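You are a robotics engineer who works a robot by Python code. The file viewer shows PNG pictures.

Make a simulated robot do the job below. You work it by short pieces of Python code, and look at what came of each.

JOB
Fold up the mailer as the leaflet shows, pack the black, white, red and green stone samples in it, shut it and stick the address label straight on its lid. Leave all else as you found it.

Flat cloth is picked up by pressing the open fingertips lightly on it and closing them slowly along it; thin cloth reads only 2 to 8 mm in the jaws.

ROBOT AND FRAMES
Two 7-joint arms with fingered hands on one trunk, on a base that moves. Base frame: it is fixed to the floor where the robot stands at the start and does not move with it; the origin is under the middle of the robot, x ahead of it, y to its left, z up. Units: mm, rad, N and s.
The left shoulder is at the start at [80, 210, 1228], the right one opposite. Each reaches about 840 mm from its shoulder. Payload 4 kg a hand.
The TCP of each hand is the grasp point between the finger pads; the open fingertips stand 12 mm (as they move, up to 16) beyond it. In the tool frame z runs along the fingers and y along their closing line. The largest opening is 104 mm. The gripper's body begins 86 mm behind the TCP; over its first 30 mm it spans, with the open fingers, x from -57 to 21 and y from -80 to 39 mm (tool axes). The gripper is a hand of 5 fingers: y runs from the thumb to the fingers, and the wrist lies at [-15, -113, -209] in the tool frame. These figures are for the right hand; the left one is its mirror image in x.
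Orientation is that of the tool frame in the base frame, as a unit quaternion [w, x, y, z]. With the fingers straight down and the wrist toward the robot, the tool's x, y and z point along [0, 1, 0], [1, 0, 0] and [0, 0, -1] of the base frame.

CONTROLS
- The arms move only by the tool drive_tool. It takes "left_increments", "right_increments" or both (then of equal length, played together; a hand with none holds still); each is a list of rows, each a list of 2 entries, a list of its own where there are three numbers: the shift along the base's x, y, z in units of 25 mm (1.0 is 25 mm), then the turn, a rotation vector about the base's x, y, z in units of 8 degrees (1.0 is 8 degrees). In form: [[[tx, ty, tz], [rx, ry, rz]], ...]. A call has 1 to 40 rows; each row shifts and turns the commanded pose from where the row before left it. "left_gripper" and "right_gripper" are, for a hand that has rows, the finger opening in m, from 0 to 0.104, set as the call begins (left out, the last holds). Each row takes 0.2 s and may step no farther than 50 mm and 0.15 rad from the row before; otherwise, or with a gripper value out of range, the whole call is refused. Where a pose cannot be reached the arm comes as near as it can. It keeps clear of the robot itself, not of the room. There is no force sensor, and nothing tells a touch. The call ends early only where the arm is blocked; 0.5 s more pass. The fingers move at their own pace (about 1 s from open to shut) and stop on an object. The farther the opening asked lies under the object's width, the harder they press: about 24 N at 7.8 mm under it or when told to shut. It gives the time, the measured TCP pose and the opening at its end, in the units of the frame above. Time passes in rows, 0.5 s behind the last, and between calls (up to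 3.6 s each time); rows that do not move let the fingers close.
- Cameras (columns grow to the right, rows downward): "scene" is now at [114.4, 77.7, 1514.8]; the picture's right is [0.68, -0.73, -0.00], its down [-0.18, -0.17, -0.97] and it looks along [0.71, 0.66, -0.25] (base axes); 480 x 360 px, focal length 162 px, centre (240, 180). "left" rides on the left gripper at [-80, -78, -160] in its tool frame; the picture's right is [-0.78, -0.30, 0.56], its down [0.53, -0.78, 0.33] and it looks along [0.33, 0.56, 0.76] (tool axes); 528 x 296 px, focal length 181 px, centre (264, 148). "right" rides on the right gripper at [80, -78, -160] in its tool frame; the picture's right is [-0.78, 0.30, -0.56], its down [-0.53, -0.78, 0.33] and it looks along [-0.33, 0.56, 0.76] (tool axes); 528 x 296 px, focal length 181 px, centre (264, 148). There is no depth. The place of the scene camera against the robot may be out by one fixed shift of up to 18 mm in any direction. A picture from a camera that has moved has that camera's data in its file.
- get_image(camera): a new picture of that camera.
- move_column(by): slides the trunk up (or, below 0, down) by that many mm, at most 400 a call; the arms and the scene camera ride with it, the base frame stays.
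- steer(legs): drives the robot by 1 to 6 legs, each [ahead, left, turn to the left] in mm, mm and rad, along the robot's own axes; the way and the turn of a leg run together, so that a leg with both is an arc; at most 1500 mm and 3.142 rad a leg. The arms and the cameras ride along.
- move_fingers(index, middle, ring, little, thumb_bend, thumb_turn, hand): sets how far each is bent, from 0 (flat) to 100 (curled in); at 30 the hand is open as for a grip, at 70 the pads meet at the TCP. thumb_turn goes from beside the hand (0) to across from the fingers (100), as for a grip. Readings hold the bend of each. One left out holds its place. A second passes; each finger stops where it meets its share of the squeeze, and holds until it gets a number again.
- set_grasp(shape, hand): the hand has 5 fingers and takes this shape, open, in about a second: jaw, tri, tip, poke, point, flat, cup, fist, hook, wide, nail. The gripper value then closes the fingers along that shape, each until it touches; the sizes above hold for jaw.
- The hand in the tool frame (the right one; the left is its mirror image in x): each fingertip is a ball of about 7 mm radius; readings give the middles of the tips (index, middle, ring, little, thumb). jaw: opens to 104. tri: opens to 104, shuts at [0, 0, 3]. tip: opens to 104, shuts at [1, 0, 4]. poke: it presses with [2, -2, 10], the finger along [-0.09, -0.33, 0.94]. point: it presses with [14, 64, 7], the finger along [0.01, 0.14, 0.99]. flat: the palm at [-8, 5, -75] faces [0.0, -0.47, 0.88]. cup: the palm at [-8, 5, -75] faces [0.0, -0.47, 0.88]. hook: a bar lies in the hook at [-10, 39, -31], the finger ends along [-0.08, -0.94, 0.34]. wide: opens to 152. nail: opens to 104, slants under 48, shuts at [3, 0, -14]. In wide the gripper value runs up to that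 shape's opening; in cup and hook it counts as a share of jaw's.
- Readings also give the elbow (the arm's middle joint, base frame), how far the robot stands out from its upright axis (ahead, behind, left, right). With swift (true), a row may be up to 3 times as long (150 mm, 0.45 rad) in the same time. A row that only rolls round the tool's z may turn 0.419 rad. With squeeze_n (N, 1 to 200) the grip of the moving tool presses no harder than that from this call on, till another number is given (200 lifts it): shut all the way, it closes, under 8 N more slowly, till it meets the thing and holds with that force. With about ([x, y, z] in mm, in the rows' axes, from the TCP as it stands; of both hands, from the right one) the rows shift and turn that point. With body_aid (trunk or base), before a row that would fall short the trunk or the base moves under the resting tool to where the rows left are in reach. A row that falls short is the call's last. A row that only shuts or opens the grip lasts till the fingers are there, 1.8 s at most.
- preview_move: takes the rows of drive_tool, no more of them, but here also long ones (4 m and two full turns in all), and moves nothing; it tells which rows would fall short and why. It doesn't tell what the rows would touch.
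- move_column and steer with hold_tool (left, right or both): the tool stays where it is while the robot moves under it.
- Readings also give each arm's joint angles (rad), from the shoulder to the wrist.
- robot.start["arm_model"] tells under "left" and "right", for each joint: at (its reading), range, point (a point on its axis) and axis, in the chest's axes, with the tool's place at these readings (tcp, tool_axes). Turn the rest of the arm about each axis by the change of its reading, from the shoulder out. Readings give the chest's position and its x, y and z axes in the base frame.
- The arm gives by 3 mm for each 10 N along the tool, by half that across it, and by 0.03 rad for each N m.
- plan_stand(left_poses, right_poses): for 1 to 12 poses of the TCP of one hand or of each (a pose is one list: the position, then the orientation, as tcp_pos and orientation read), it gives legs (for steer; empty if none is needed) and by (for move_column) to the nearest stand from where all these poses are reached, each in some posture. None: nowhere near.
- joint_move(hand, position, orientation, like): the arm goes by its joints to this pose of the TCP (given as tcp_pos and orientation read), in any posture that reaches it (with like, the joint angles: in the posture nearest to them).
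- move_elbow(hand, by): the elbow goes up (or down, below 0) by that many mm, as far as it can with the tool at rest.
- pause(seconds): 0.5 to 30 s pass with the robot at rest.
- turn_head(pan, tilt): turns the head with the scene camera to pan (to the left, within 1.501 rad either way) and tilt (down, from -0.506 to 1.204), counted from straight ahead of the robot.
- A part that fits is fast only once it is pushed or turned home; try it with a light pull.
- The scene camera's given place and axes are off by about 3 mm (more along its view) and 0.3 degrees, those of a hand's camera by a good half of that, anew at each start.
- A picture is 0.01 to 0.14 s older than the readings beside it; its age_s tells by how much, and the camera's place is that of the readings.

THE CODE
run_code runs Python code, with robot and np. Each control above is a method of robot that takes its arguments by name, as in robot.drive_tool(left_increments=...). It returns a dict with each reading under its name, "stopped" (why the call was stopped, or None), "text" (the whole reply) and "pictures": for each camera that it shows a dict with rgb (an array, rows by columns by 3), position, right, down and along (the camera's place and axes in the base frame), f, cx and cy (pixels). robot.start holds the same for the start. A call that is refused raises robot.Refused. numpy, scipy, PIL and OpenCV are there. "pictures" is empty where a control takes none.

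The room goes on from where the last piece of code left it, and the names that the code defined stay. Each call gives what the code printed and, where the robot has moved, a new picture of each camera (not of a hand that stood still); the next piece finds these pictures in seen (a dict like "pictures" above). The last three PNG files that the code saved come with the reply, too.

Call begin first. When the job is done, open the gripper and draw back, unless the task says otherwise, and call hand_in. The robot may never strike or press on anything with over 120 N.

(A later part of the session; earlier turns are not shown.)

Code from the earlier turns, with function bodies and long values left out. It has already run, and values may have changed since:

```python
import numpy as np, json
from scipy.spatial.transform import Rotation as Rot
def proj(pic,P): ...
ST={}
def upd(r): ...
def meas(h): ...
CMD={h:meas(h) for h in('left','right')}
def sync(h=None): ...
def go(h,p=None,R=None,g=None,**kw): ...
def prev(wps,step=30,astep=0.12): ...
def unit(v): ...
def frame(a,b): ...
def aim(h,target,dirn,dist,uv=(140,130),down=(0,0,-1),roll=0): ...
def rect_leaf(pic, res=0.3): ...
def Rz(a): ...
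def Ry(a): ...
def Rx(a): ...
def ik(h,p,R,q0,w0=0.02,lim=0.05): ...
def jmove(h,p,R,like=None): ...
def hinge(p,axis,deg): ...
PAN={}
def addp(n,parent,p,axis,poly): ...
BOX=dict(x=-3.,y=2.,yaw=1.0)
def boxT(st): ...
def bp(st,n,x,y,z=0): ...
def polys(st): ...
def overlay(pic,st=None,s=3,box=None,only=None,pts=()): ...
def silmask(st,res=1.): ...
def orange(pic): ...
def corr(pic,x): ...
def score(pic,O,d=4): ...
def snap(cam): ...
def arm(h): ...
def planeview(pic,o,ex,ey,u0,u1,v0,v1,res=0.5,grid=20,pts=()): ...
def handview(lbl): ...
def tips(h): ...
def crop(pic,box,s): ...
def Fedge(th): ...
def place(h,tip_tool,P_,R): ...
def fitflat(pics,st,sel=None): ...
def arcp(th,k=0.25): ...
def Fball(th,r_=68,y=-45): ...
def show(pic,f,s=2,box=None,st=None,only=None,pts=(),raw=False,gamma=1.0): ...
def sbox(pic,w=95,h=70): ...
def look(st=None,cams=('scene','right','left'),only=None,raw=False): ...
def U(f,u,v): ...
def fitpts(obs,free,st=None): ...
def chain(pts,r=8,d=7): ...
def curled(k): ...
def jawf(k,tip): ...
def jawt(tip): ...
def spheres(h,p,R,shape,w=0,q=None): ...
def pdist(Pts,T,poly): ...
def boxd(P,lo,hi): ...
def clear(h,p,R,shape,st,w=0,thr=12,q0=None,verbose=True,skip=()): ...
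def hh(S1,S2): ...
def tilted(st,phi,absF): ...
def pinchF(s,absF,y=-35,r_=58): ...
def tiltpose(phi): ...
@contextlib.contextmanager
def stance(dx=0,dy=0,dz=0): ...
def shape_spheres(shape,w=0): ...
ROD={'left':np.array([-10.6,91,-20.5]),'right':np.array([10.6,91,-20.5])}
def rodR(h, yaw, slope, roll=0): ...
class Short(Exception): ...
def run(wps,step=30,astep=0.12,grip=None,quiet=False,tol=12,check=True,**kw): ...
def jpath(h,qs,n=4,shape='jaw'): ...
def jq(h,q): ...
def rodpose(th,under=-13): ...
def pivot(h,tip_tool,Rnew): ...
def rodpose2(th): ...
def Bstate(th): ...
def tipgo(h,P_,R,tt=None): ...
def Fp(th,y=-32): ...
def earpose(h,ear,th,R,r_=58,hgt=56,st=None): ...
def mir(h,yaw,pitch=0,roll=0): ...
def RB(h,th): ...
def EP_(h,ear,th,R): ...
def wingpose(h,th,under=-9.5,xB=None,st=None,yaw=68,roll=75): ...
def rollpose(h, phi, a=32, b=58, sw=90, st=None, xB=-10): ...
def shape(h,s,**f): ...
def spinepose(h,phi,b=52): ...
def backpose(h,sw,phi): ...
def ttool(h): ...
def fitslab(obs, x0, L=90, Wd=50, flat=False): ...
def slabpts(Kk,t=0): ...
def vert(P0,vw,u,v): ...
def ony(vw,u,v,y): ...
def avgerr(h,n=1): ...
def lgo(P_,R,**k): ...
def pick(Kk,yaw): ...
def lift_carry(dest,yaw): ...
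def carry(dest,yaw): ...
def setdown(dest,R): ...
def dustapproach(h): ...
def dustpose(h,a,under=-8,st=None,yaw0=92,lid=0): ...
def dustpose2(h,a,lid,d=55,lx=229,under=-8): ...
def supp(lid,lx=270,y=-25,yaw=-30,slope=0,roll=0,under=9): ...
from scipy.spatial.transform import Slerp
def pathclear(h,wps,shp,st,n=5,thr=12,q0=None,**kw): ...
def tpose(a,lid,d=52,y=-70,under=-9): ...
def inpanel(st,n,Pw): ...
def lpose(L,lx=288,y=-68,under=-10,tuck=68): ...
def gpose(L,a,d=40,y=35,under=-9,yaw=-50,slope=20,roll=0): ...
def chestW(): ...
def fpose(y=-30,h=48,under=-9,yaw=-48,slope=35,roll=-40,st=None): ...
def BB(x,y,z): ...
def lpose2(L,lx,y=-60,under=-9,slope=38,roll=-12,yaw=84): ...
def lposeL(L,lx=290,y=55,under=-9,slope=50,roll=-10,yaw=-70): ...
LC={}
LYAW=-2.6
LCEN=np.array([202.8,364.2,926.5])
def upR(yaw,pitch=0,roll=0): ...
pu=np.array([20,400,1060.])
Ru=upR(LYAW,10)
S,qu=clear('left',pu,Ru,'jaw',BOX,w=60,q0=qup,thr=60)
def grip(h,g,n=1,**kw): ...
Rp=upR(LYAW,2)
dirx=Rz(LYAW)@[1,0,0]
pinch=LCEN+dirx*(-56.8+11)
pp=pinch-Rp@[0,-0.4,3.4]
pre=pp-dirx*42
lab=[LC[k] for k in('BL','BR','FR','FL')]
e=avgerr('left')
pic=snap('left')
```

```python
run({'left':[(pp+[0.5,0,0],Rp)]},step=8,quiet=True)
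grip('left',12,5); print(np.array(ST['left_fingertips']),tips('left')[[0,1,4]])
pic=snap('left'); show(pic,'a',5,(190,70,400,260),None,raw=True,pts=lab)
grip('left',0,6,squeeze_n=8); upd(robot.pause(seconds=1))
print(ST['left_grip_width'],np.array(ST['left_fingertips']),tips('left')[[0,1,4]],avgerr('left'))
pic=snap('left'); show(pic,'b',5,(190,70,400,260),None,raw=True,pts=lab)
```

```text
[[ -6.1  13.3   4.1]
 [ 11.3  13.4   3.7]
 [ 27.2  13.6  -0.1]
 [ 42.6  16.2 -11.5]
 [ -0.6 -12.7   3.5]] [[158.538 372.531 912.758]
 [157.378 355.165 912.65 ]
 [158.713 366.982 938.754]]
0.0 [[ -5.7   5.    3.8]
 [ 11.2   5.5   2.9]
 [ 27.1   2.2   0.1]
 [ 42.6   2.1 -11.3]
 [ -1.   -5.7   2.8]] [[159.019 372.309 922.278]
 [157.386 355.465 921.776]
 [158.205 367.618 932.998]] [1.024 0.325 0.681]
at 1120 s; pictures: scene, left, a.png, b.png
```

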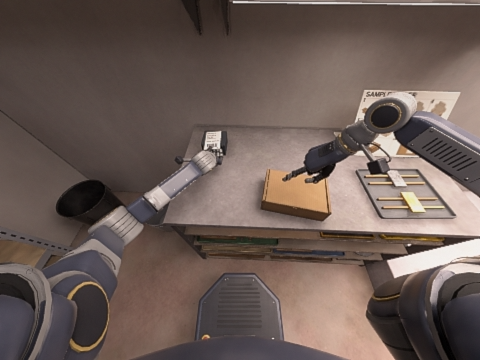

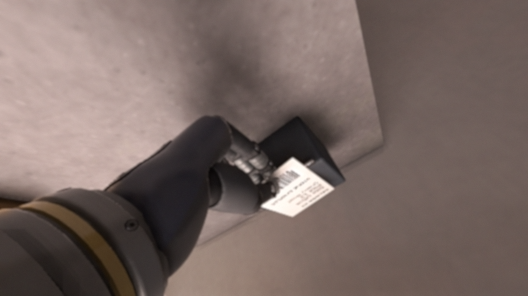

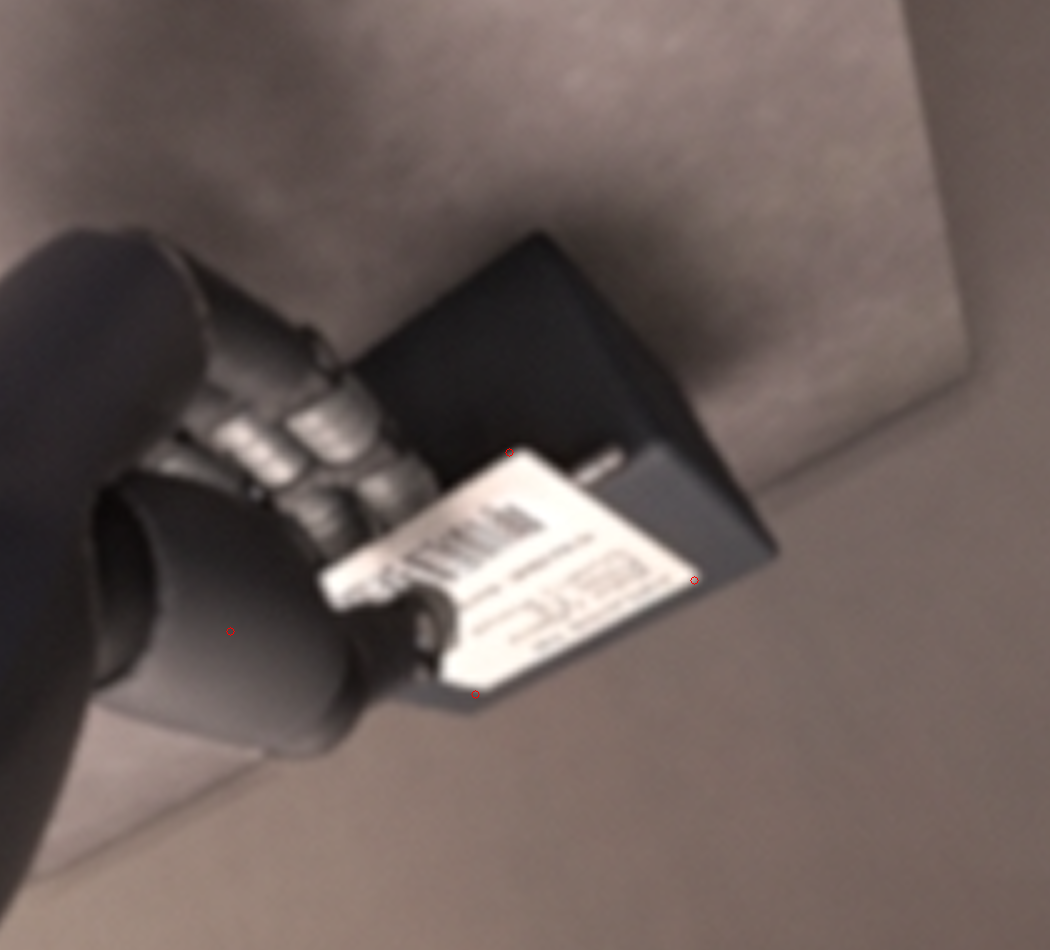

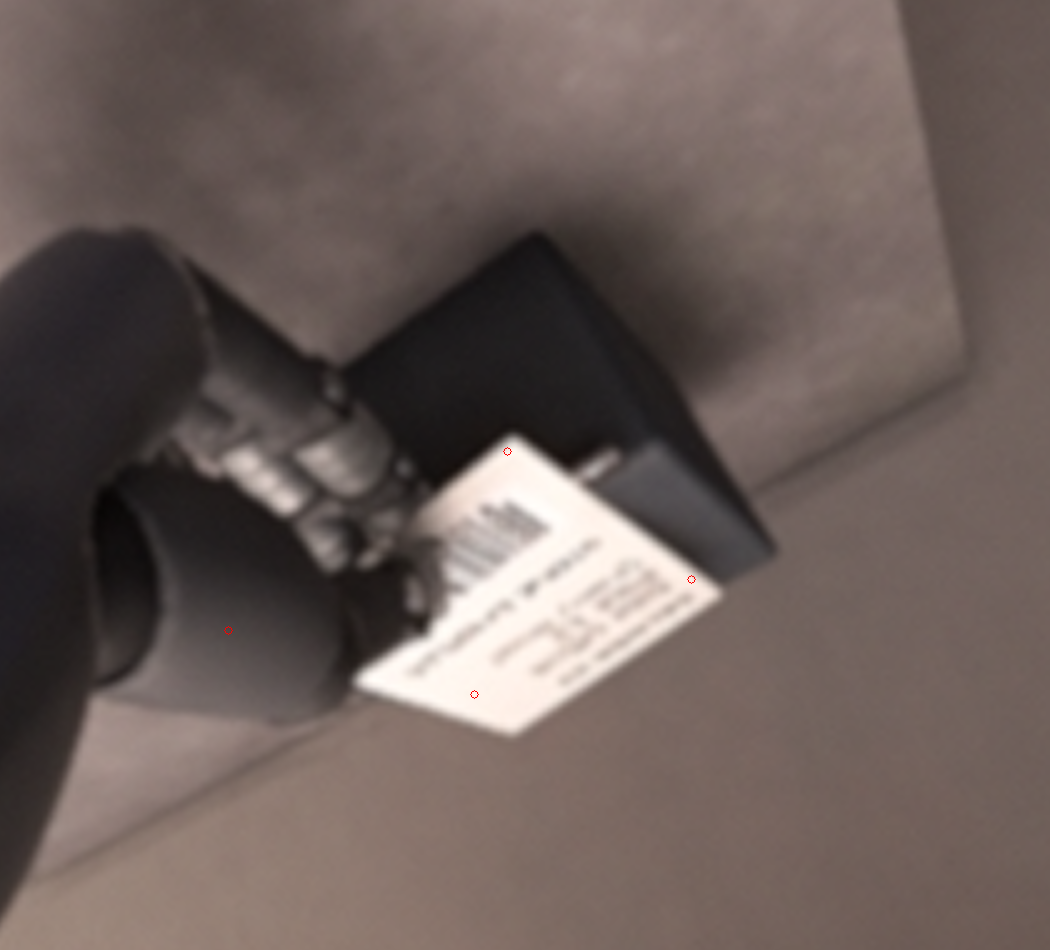

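```python
run({'left':[(pp+[-3,0,10],Rp),(pp+[-20,0,35],Rp),(pp+[-110,0,80],Rp)]},step=8)
upd(robot.pause(seconds=1))
print(ST['left_grip_width'],np.array(ST['left_fingertips']))
pic=snap('left'); PH1=pic; show(pic,'a',8,(240,130,360,240),None,raw=True)
ps=snap('scene'); show(ps,'b',8,(160,100,270,190),None,raw=True)
```

```text
t=1124.1 stopped=None
 left p=[  43.7  368.3 1006.5] err=[ 0.1  1.9 -0.2] aerr=[ 0.1  0.2 -0.1] w=0.0 q=[ 0.72  0.76 -1.39  1.84  0.13 -1.29 -2.29]
0.0 [[ -6.1   5.4   3.9]
 [ 11.1   3.8   3.1]
 [ 28.4   2.   -0.7]
 [ 42.6   2.1 -11.3]
 [  0.   -6.1   2.8]]
at 1125 s; pictures: scene, left, a.png, b.png
```

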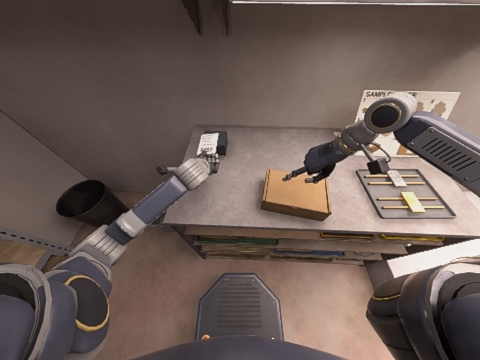

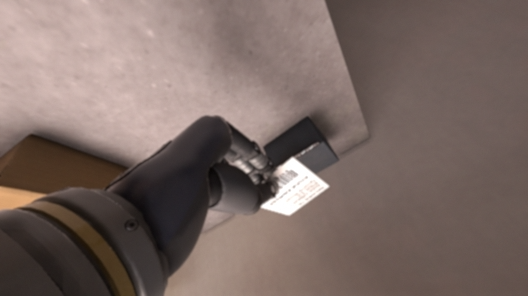

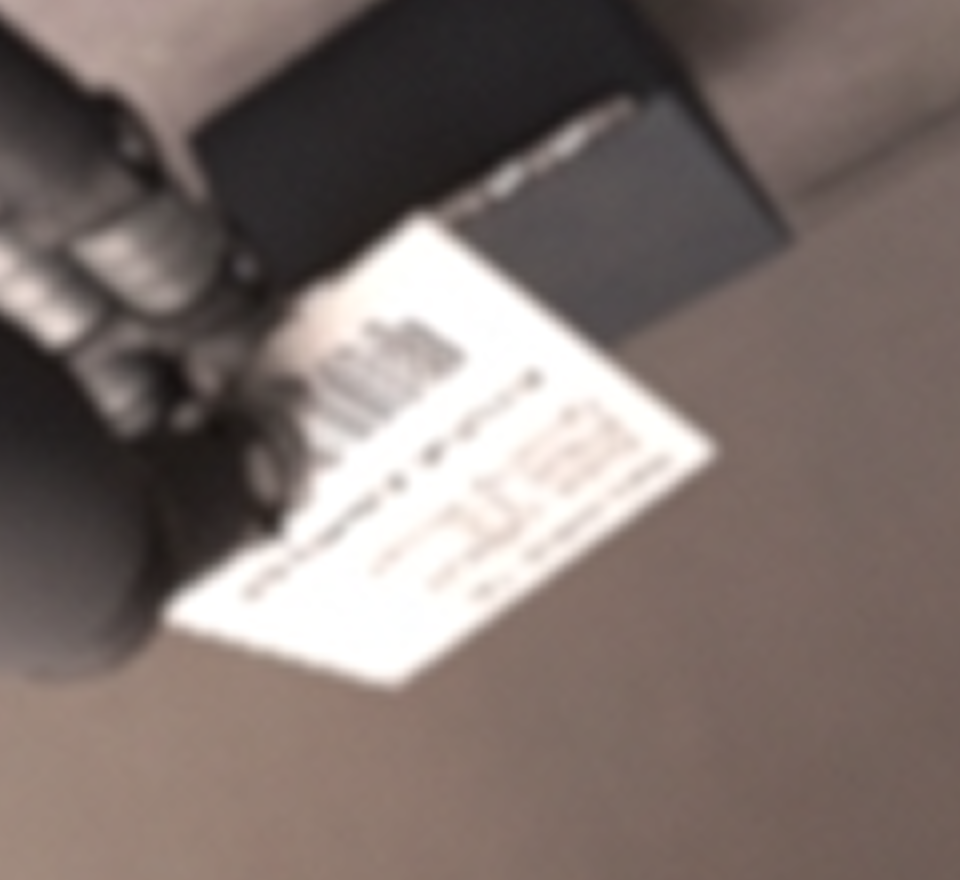

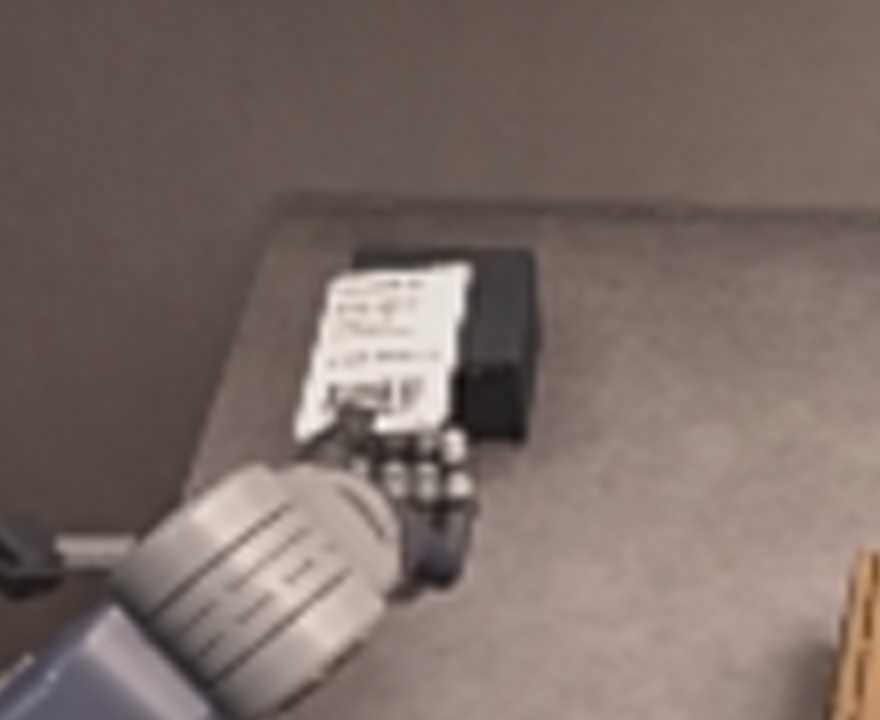

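```python
from scipy.ndimage import map_coordinates, gaussian_filter
LQ={'BL':(57,38),'BR':(57,-38),'FR':(-57,-38),'FL':(-57,38)}
def labpts(x,keys=('BL','BR','FR','FL')):
    R=Rz(x[3])@Ry(x[4])@Rx(x[5]); return np.array([x[:3]+R@[*LQ[k],0] for k in keys])
def fitlab(obs,x0,prior=0.003):
    x0=np.array(x0,float)
    def f(x): return np.concatenate([proj(pic,labpts(x,[k])[0])-[u,v] for k,(pic,u,v) in obs]+[prior*(x-x0)])
    s=least_squares(f,x0); print('res',np.round(s.fun[:-6],1)); return s.x
def labtool(x):
    p,R=meas('left'); Rl=Rz(x[3])@Ry(x[4])@Rx(x[5]); return R.T@(x[:3]-p),R.T@Rl
obs=[('BL',U('a',718,452)),('BR',U('a',398,690)),('FL',U('a',420,213)),('BL',U('b',331,274)),('BR',U('b',471,264)),('FL',U('b',296,440))]
p,R=meas('left'); x=fitlab(obs,[*(p+R@[0,0,50]),-2,-5,-8]); print(np.round(x,1)); t,Rt=labtool(x); print(t, 'pinch in label',Rt.T@(np.array([0,-0.5,3.4])-t))
run({'left':[(CMD['left'][0]+[0,0,35],Rp)]},step=12,quiet=True)
r=upd(robot.steer(legs=[[-125,-265,0]])); sync(); print(r['stopped'],chestW(),meas('left')[0],meas('right')[0],np.array(ST['left_fingertips']))
```

```text
res [-0.1  0.2 -0.  -0.1 -0.1 -0.1  0.3  0.3 -0.6 -0.1 -0.1 -0.6]
[  97.2  364.  1009.7   -2.7   -4.    -9.3]
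[ 1.951 -5.123 53.015] pinch in label [-49.829   1.719   1.005]
None [-666.745  -30.777 1243.5  ] [ -82.189  105.835 1040.9  ] [-254.419 -272.531 1058.6  ] [[ -5.2   5.4   4. ]
 [ 11.5   5.1   2.8]
 [ 28.1   2.9  -0.3]
 [ 42.6   2.1 -11.3]
 [  0.   -6.1   2.8]]
at 1129 s; pictures: scene, right, left
```

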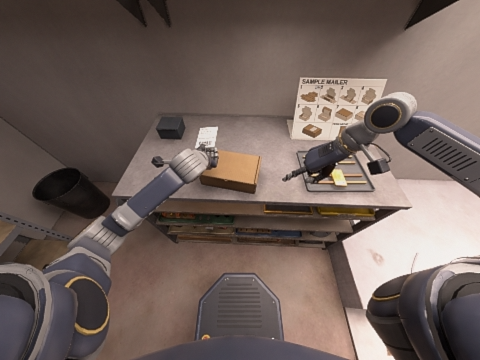

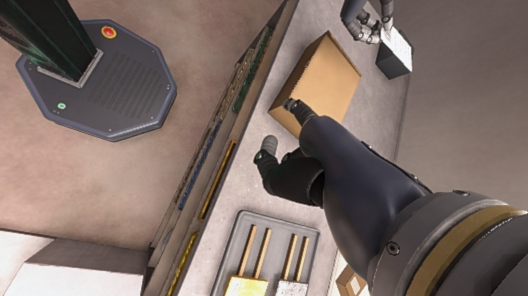

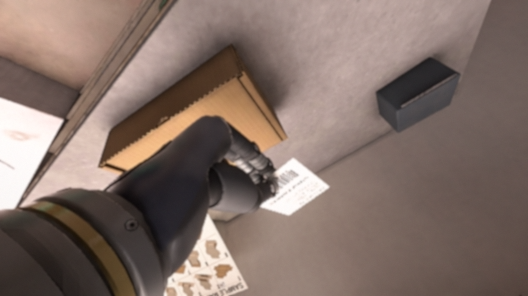

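```python
def ppose(x,y,z,slope=58,roll=-8,yaw=84):
    return tipgo('right',BB(x,y,z),rodR('right',BOX['yaw']+yaw,slope,roll),ROD['right'])
w=ppose(60,-120,990,slope=50)
pathclear('right',[w],'rod',BOX,n=3,thr=30)
clear('right',*ppose(48,-21,937),'rod',BOX,thr=20)
go('right',*w,step=25)
upd(robot.pause(seconds=0.5))
PR1=snap('right'); show(PR1,'a',4,(120,0,380,230),BOX,only=['lid','F','sR','sL'])
show(PR1,'b',4,(120,0,380,230),None,raw=True)
PLh=snap('left'); show(PLh,'c',4,(85,30,345,230),BOX,only=['lid','F','sR','sL'])
```

```text
right [-186. -255. 1029.] q [ 0.98  1.53 -1.47  1.56  1.79 -1.32 -0.83]  
right [-118. -237.  999.] q [ 0.81  1.44 -1.47  1.27  1.8  -1.26 -0.99]  
right [ -50. -219.  969.] q [ 0.6   1.37 -1.43  0.9   1.85 -1.22 -1.21]  
right [ -43. -121.  930.] q [ 0.31  1.37 -1.52  0.78  1.74 -1.14 -1.01]  lid -6@[11, 91, -20] | sR 19@[19, 7, -25] | pR 14@[20, 14, -23] | iR 14@[20, 14, -23] | dR 12@[20, 14, -23]
t=1131.3 stopped=None
 right p=[ -51.5 -216.4  970.3] err=[-1.2  2.2  0.8] aerr=[-0.2  0.1  0. ] w=51.1 q=[ 0.62  1.37 -1.41  0.92  1.83 -1.24 -1.19]
at 1132 s; pictures: scene, right, a.png, b.png, c.png
```

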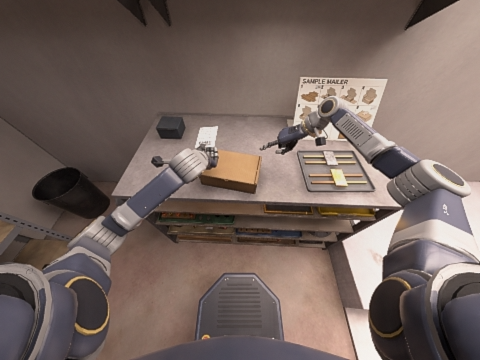

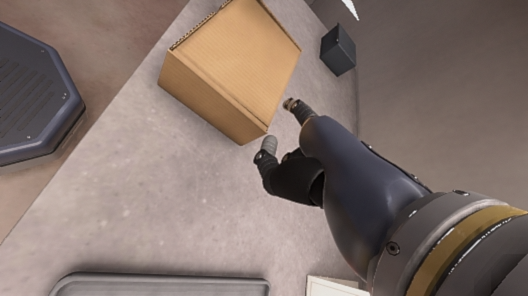

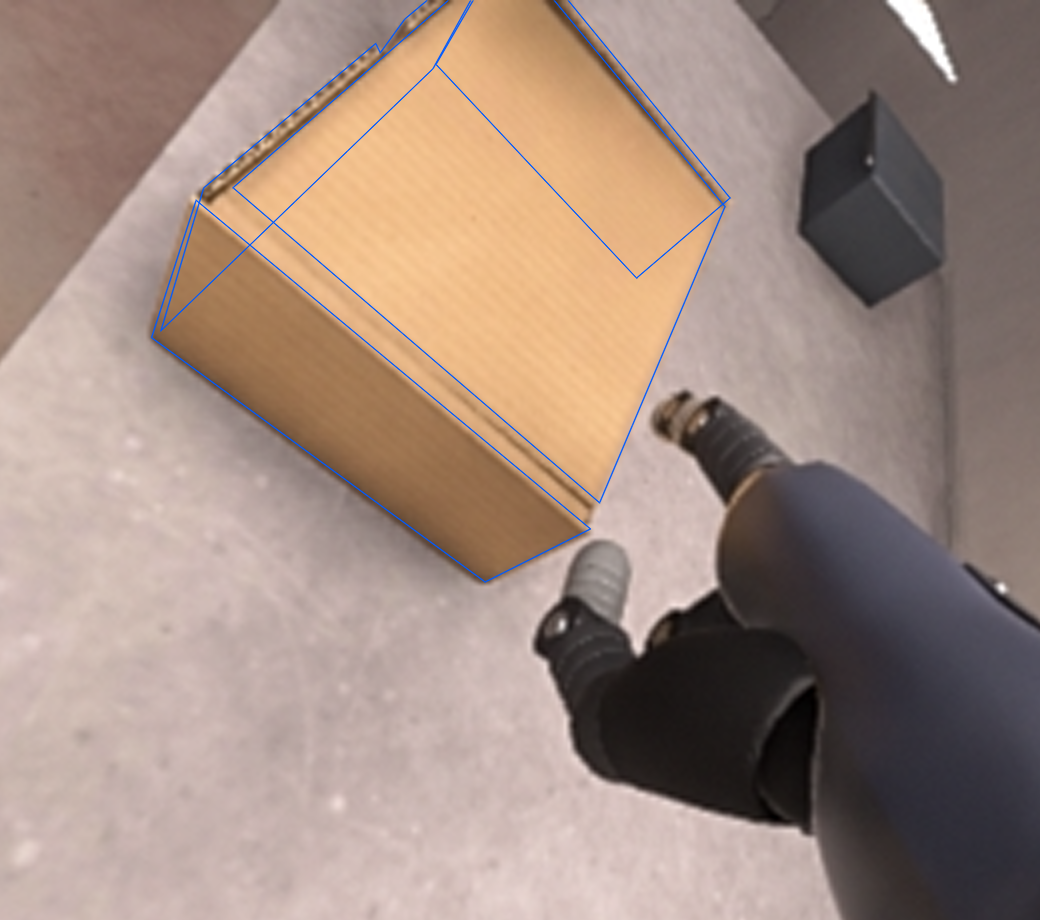

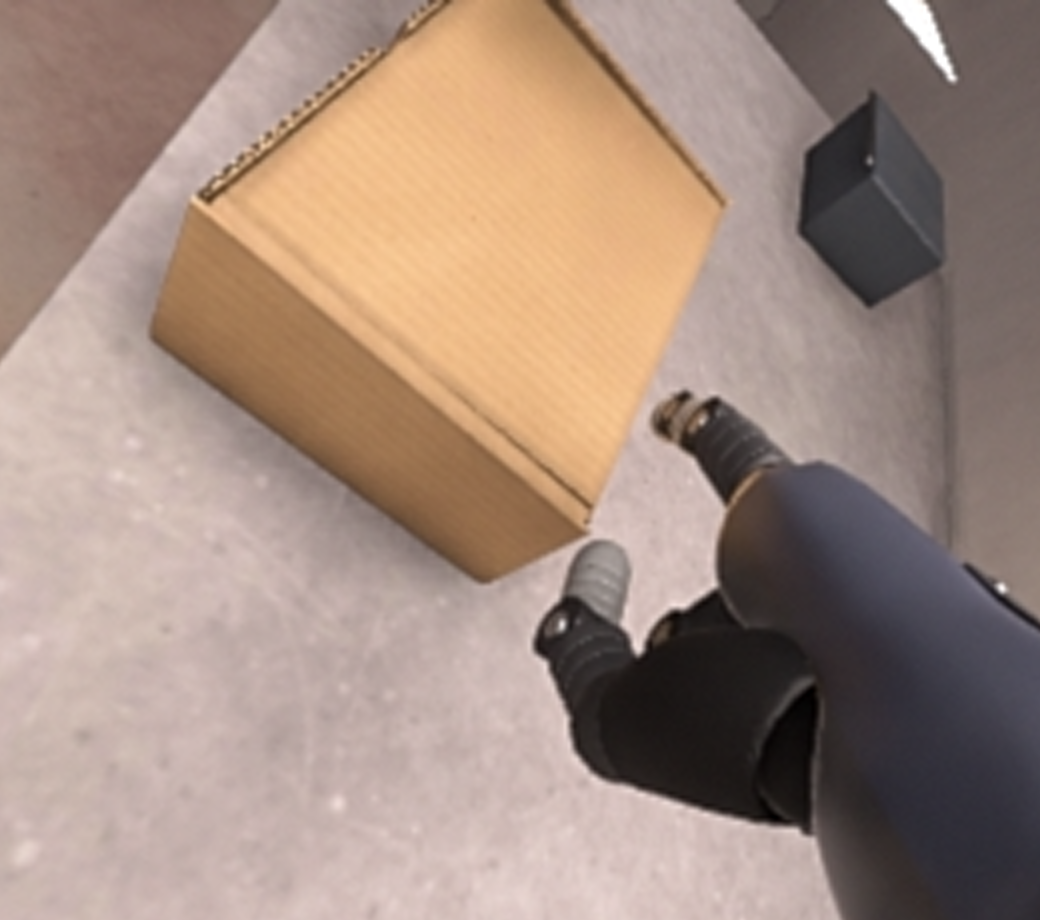

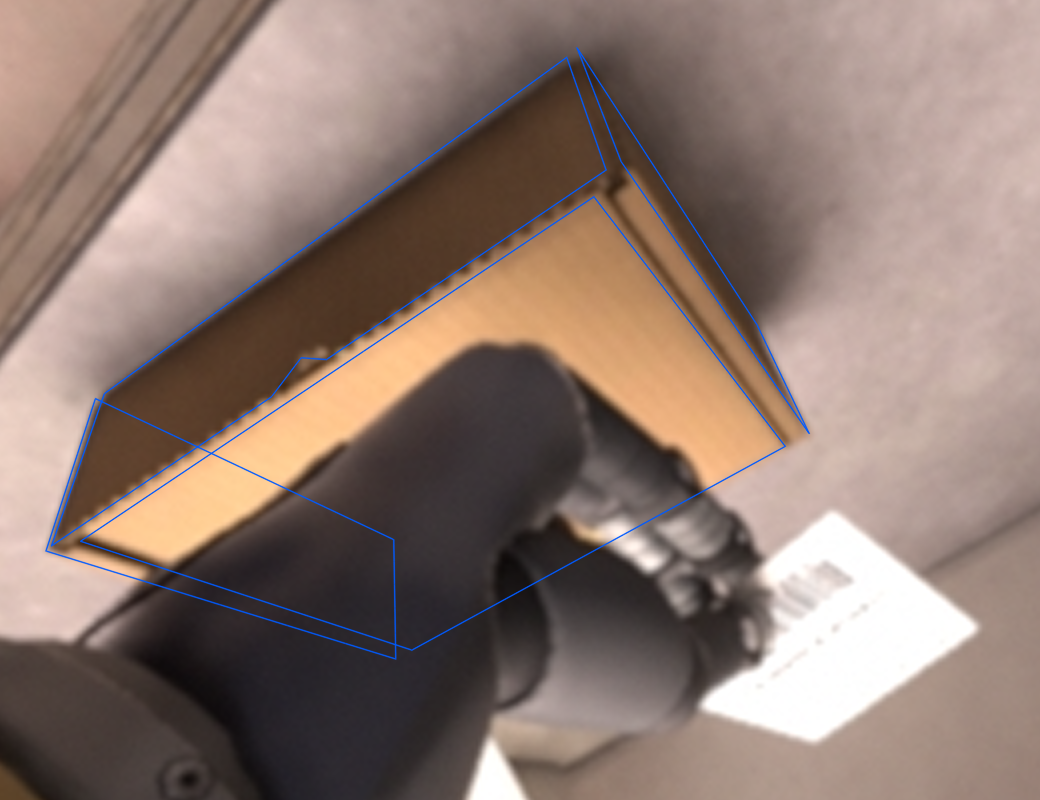

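```python
print(PAN['sR'][3])
H_=-PAN['sR'][3][:,1].min()
obs=[(('sR',-79.5,-H_),U('b',193,199)),(('sR',79.5,-H_),U('b',589,533)),(('sL',79.5,H_),U('b',729,201)),(('base',-79.5,-124.3),U('b',150,334)),(('base',79.5,-124.3),U('b',486,582)),
(('sL',-79.5,H_),U('c',630,166)),(('sL',79.5,H_),U('c',810,434)),(('sR',-79.5,-H_),U('c',47,551))]
o=fitpts(obs,['x','y','yaw']); BOX.update(o)
obsl=[('BL',U('c',981,627)),('BR',U('c',817,744)),('FL',U('c',833,509)),('BL',U('b',957,83))]
p,R=meas('left'); 
for dt in (0,):
    x=fitlab(obsl,[*(p+R@[2,-5,53]),-2.7,-4,-9.3],prior=0.1); print(np.round(x,1)); t,Rt=labtool(x); print(t)
LT_t,LT_R=t,Rt
def lab_hand(th,gap,xB=0,yB=-20.5,zl=930.0):
    Rl=Rz(BOX['yaw'])@Ry(th); far=BB(xB+57,yB,zl+gap); c=far-Rl@[57,0,0]
    R=Rl@LT_R.T; return c-R@LT_t,R
for th in(10,13,16,19,22):
    w=lab_hand(th,0); print(th,end=' '); S,q=clear('left',*w,'jaw',BOX,w=0,thr=20)
    S,q=clear('left',*w,'jaw',BOX,w=12,thr=20)
```

```text
[[ -80.  -124.3    0. ]
 [  80.  -124.3    0. ]
 [  80.  -202.     0. ]
 [ -80.  -202.     0. ]]
res [ 1.  -0.1 -0.4 -1.1  0.5 -0.1  0.6  0.5 -1.  -0.1 -0.6  0.1 -0.5  0.4
 -0.1 -0.4]
{'x': -78.1, 'y': 8.3, 'yaw': -12.3}
res [-1.9  2.6  2.  -0.7  0.5 -0.1 -2.2 -0.8]
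[  -0.5   94.5 1031.    -3.4   -8.9   -8.5]
[ 6.525  7.311 83.058]
10 left [-154.    6.  977.] q [ 0.33  0.87 -1.33  1.81  0.35 -1.7  -2.27]  
left [-154.    6.  977.] q [ 0.33  0.87 -1.33  1.81  0.35 -1.7  -2.27]  F 18@[11, 26, -9] | lid 20@[11, 26, -9] | tuck 20@[11, 26, -9]
13 left [-152.    5.  984.] q [ 0.3   0.92 -1.29  1.78  0.44 -1.74 -2.28]  
left [-152.    5.  984.] q [ 0.3   0.92 -1.29  1.78  0.44 -1.74 -2.28]  
16 left [-149.    5.  991.] q [ 0.26  0.97 -1.24  1.74  0.52 -1.78 -2.3 ]  
left [-149.    5.  991.] q [ 0.26  0.97 -1.24  1.74  0.52 -1.78 -2.3 ]  
19 left [-146.    4.  997.] q [ 0.23  1.01 -1.2   1.69  0.59 -1.82 -2.32]  
left [-146.    4.  997.] q [ 0.23  1.01 -1.2   1.69  0.59 -1.82 -2.32]  
22 left [-142.    3. 1003.] q [ 0.21  1.05 -1.16  1.64  0.66 -1.85 -2.34]  
left [-142.    3. 1003.] q [ 0.21  1.05 -1.16  1.64  0.66 -1.85 -2.34]
at 1132 s; pictures: none, as the robot has not moved
```

```python
def fitlab2(obs,x0,wp=0.7):
    p,R=meas('left'); pin=p+R@[0,-0.5,3.4]; x0=np.array(x0,float)
    def f(x):
        Rl=Rz(x[3])@Ry(x[4])@Rx(x[5]); l=Rl.T@(pin-x[:3])
        return np.concatenate([proj(pic,labpts(x,[k])[0])-[u,v] for k,(pic,u,v) in obs]+[[wp*l[2],0.15*(l[0]+48),0.15*(l[1]-1)]])
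    s=least_squares(f,x0); print('res',np.round(s.fun,1)); return s.x
p,R=meas('left'); x0=[*(p+R@[2,-5,53]),-2.7,-4,-9.3]
x=fitlab2(obsl[:3],x0); print(np.round(x,1),labtool(x)[0]); print([ (proj(PR1,P_)-[120,0])*4 for P_ in labpts(x)])
LT_t,LT_R=labtool(x)
for th in(10,13,16,19):
    w=lab_hand(th,0); print(th,end=' '); S,q=clear('left',*w,'jaw',BOX,w=0,thr=20)
    S,q=clear('left',*w,'jaw',BOX,w=12,thr=20)
```

```text
res [-0.1  0.1  0.1 -0.1 -0.1  0.  -0.  -0.1 -0.5]
[ -31.1  104.6 1044.3   -2.8   -3.2   -8.4] [-2.317 -4.758 51.565]
[array([928.953,   2.822]), array([957.721,  71.496]), array([ 761.303, -180.5  ]), array([ 757.264, -223.025])]
10 left [-132.   -4.  949.] q [ 0.36  0.8  -1.41  1.73  0.21 -1.5  -2.27]  F -9@[11, 30, -25] | lid -9@[11, 20, -9] | tuck -9@[28, 25, -20]
left [-132.   -4.  949.] q [ 0.36  0.8  -1.41  1.73  0.21 -1.5  -2.27]  F -7@[43, 26, -27] | lid -8@[28, 19, -13] | tuck -9@[28, 30, -20]
13 left [-131.   -4.  954.] q [ 0.33  0.84 -1.37  1.71  0.29 -1.55 -2.29]  F -7@[29, 30, -26] | lid -8@[28, 25, -20] | tuck -6@[28, 25, -20]
left [-131.   -4.  954.] q [ 0.33  0.84 -1.37  1.71  0.29 -1.55 -2.29]  F -7@[11, 35, -25] | lid -9@[28, 26, -13] | tuck -9@[28, 30, -20]
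16 left [-130.   -4.  960.] q [ 0.3   0.89 -1.32  1.69  0.37 -1.6  -2.31]  F -2@[29, 30, -26] | lid -1@[28, 25, -20] | tuck 0@[28, 25, -20]
left [-130.   -4.  960.] q [ 0.3   0.89 -1.32  1.69  0.37 -1.6  -2.31]  F -4@[29, 35, -27] | lid -4@[28, 30, -20] | tuck -4@[28, 30, -20]
19 left [-128.   -4.  965.] q [ 0.27  0.93 -1.28  1.66  0.45 -1.64 -2.33]  F 6@[45, 35, -33] | lid 6@[29, 30, -26] | tuck 7@[29, 30, -26]
left [-128.   -4.  965.] q [ 0.27  0.93 -1.28  1.66  0.45 -1.64 -2.33]  F 3@[29, 35, -27] | lid 2@[28, 30, -20] | tuck 3@[28, 30, -20]
at 1132 s; pictures: none, as the robot has not moved
```

```python
LT_t=np.array([0,-4.9,52.2])
TH_L=20
w1=lab_hand(10,60); w2=lab_hand(TH_L,15)
pathclear('left',[w1,w2],'jaw',BOX,n=2,thr=30)
run({'left':[w1,w2]},step=12,astep=0.05)
wr=ppose(45,-85,985,slope=58)
SL,_=clear('left',*w2,'jaw',BOX,verbose=False); S,_=clear('right',*wr,'rod',BOX,thr=30); print(hh(S,SL))
go('right',*wr,step=15)
upd(robot.pause(seconds=0.5))
def labnow():
    p,R=meas('left'); Rl=R@LT_R; return np.r_[p+R@LT_t,Rot.from_matrix(Rl).as_euler('ZYX',degrees=True)]
x=labnow(); print(x)
PR2=snap('right'); PL6=snap('left'); PS6=snap('scene')
show(PR2,'a',6,(200,0,370,150),None,raw=True,pts=labpts(x))
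show(PL6,'b',5,(170,80,380,260),None,raw=True,pts=labpts(x))
show(PS6,'c',10,(185,125,285,205),None,raw=True,pts=labpts(x))
```

```text
left [-107.   52. 1025.] q [ 0.51  0.88 -1.32  1.86  0.26 -1.53 -2.29]  
left [-132.   -1. 1009.] q [ 0.32  0.93 -1.31  1.81  0.34 -1.65 -2.28]  
left [-130.   -2.  996.] q [ 0.29  0.94 -1.27  1.74  0.42 -1.67 -2.31]  
left [-127.   -2.  982.] q [ 0.26  0.96 -1.23  1.67  0.49 -1.69 -2.35]  F 21@[45, 35, -33] | lid 23@[45, 35, -33] | tuck 23@[45, 35, -33]
t=1135.2 stopped=None
 left p=[-126.2   -2.3  982.1] err=[ 1.1 -0.  -0.4] aerr=[0.1 0.1 0.2] w=0.0 q=[ 0.25  0.96 -1.24  1.67  0.49 -1.7  -2.33]
right [ -60. -184.  978.] q [ 0.51  1.44 -1.47  0.97  1.75 -1.25 -1.  ]  
91
t=1136.3 stopped=None
 right p=[ -57.9 -183.4  980. ] err=[1.9 0.1 2.2] aerr=[ 0.   0.2 -0.1] w=51.1 q=[ 0.52  1.45 -1.49  0.98  1.77 -1.24 -0.99]
[-78.088 -12.151 964.47  -12.276  19.961  -0.073]
at 1137 s; pictures: scene, right, left, a.png, b.png, c.png
```

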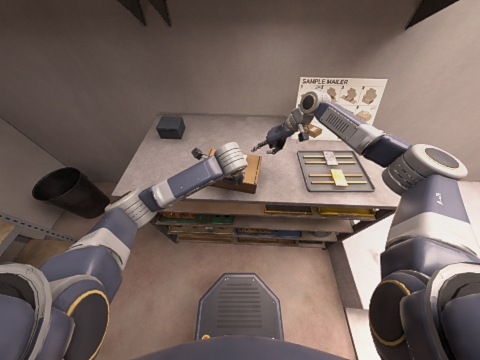

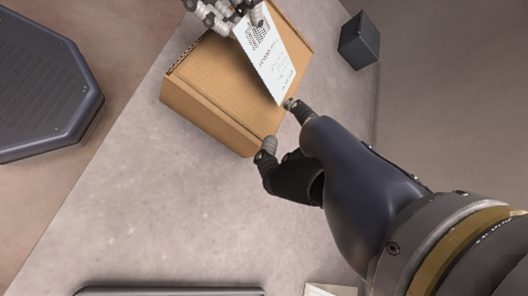

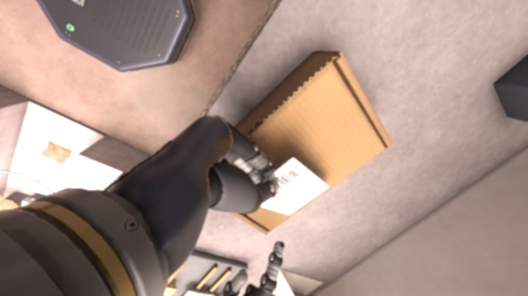

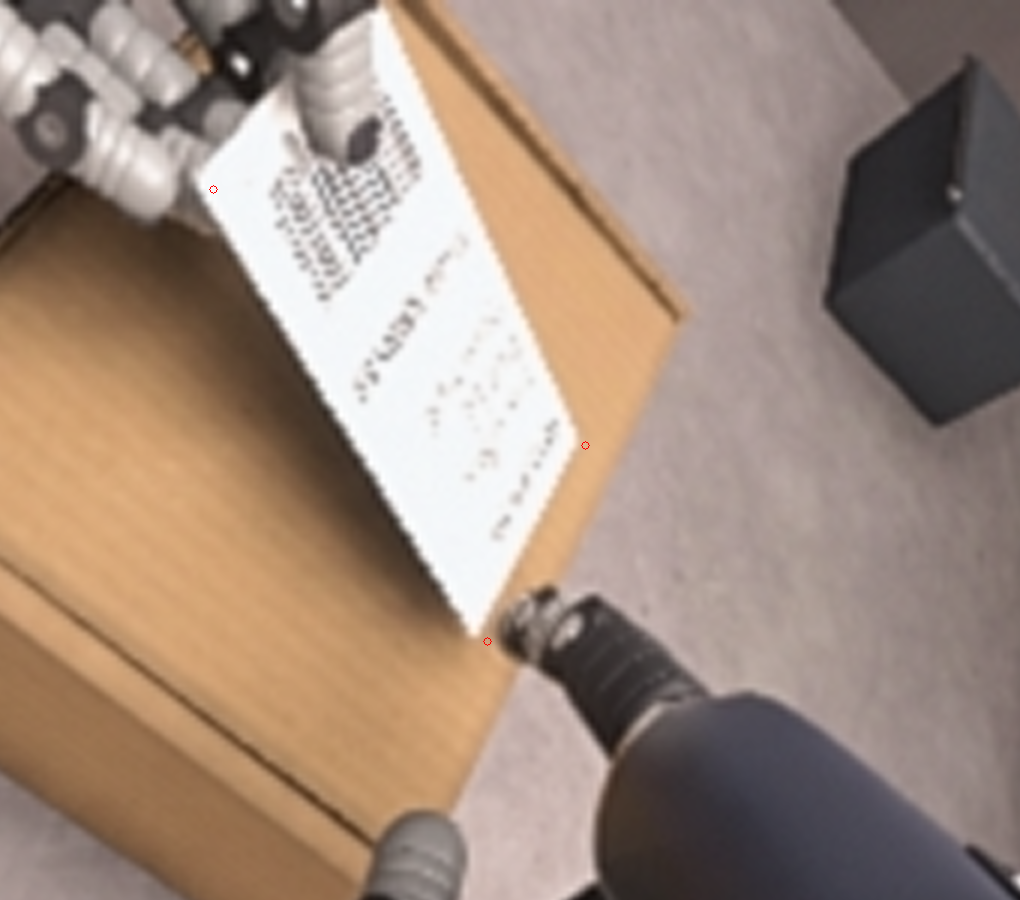

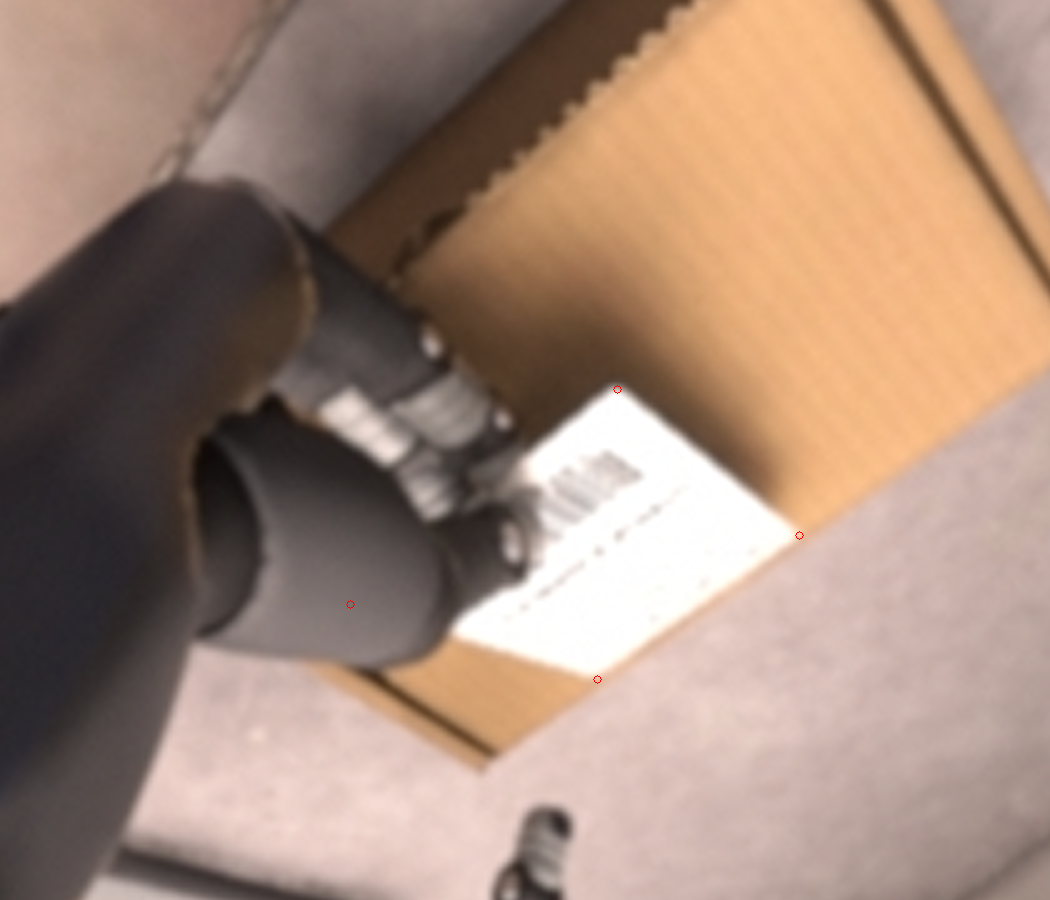

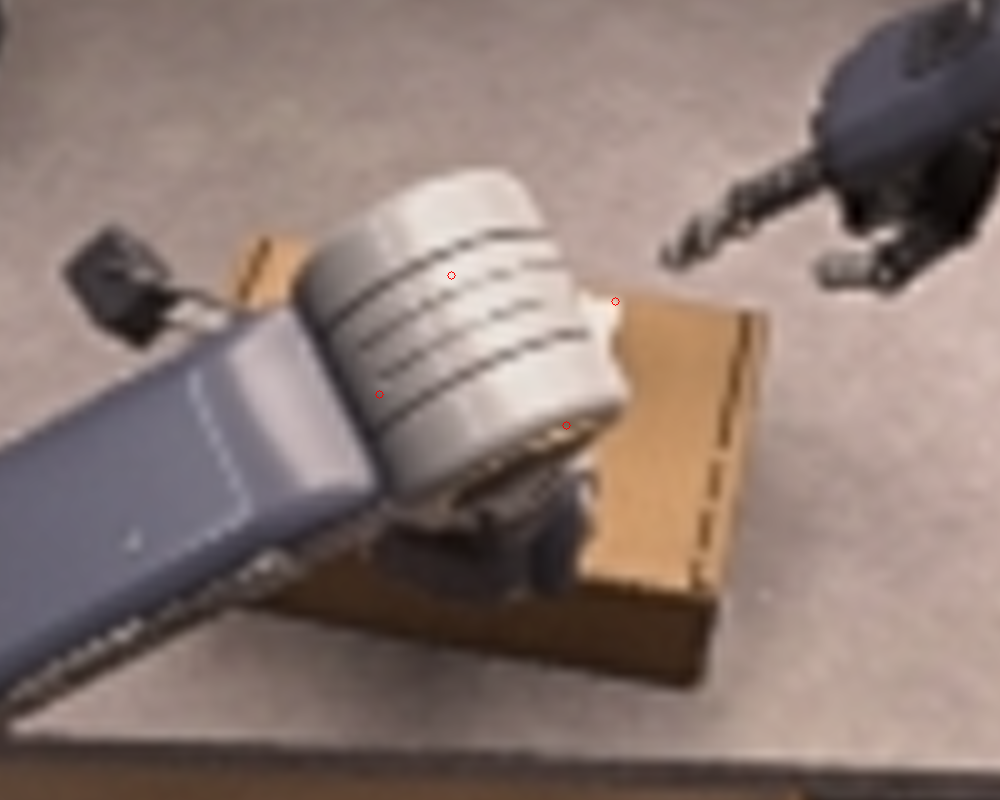

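```python
obsl=[('BL',U('a',581,437)),('BR',U('a',476,641)),('FR',U('a',196,177)),('FL',U('b',618,380)),('BL',U('b',801,536)),('BR',U('b',598,680))]
x=fitlab(obsl,labnow()); print(np.round(x,1),labtool(x)[0])
show(PR2,'a',6,(150,0,330,170),BOX,only=['lid','sR','sL'])
show(PL6,'b',5,(210,35,410,245),BOX,only=['lid','sR','sL'])
print([np.round(inpanel(BOX,'base',P_),1) for P_ in labpts(x)])
```

```text
res [ 0.8  0.5  0.8 -1.   0.5  0.2 -0.4 -0.1 -0.4  0.1 -1.1 -0.8]
[-80.1 -11.2 964.4 -12.9  19.    0.9] [-0.358 -3.793 50.256]
[array([56.7, 17.9, 95.3]), array([ 55.4, -58.1,  94.2]), array([-52.3, -56.9, 131.4]), array([-51.1,  19.1, 132.5])]
at 1137 s; pictures: a.png, b.png
```

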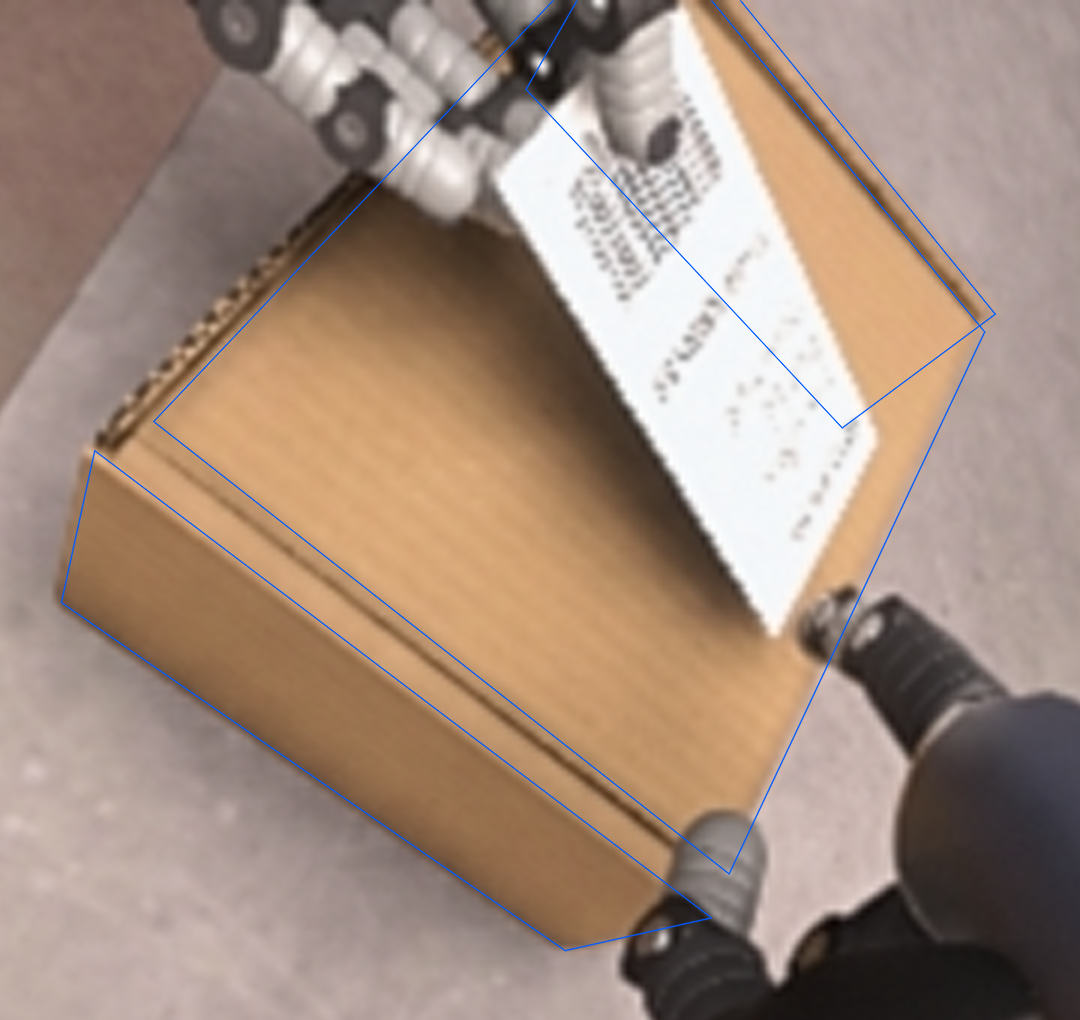

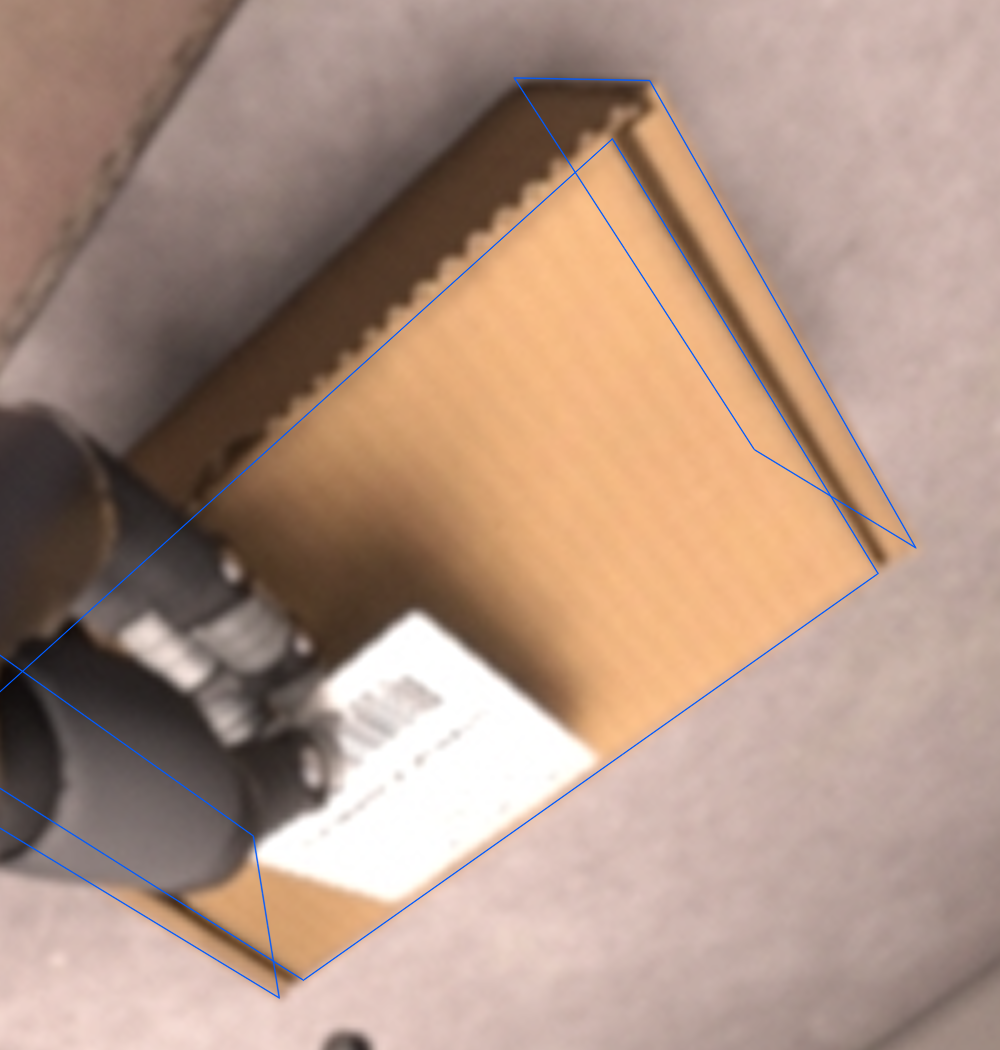

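```python
t2,R2_=labtool(x)
LT_t=0.3*LT_t+0.7*t2; LT_R=Slerp([0,1],Rot.from_matrix([LT_R,R2_]))(0.7).as_matrix()
w=lab_hand(20,-0.5); clear('left',*w,'jaw',BOX,w=0,thr=20)
run({'left':[lab_hand(20,5),w]},step=3,astep=0.03)
wr=ppose(46,-21,965,slope=60)
SL,_=clear('left',*w,'jaw',BOX,verbose=False); S,_=clear('right',*ppose(46,-21,940,slope=60),'rod',BOX,thr=20); print(hh(S,SL))
go('right',*wr,step=10)
upd(robot.pause(seconds=0.5))
x=labnow(); print(x, np.array(ST['left_fingertips']))
PR2=snap('right'); PL6=snap('left')
show(PR2,'a',6,(200,0,370,150),None,raw=True,pts=labpts(x))
show(PL6,'b',5,(170,80,380,260),None,raw=True,pts=labpts(x))
print([np.round(inpanel(BOX,'base',P_),1) for P_ in labpts(x)],inpanel(BOX,'base',tips('right')[0]))
```

```text
left [-126.   -3.  968.] q [ 0.26  0.94 -1.25  1.64  0.48 -1.66 -2.34]  F 8@[45, 35, -33] | lid 9@[29, 30, -26] | tuck 10@[29, 30, -26]
t=1138.2 stopped=None
 left p=[-125.1   -2.8  968.6] err=[0.6 0.5 1. ] aerr=[ 0.  -0.2  0. ] w=0.0 q=[ 0.26  0.94 -1.25  1.65  0.48 -1.66 -2.33]
right [ -45. -121.  936.] q [ 0.31  1.4  -1.53  0.8   1.72 -1.16 -0.96]  lid -3@[11, 91, -20] | pR 19@[20, 14, -23] | iR 19@[20, 14, -23] | dR 17@[21, 21, -20]
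69
t=1140.2 stopped=None
 right p=[ -44.5 -118.4  959.8] err=[ 0.7  2.9 -1.4] aerr=[ 0.1  0.1 -0.1] w=51.1 q=[ 0.32  1.43 -1.5   0.84  1.72 -1.2  -0.93]
[-78.402 -11.72  950.465 -12.256  19.689  -0.027] [[ -6.1   5.8   4.5]
 [ 11.5   5.1   2.8]
 [ 26.9   4.    0.5]
 [ 42.6   2.1 -11.3]
 [  0.   -6.1   2.8]]
[array([57.6, 18.4, 80.2]), array([ 57.7, -57.6,  80.3]), array([-49.7, -57.7, 118.7]), array([-49.7,  18.3, 118.7])] [ 45.518 -18.009 112.45 ]
at 1141 s; pictures: scene, right, left, a.png, b.png
```

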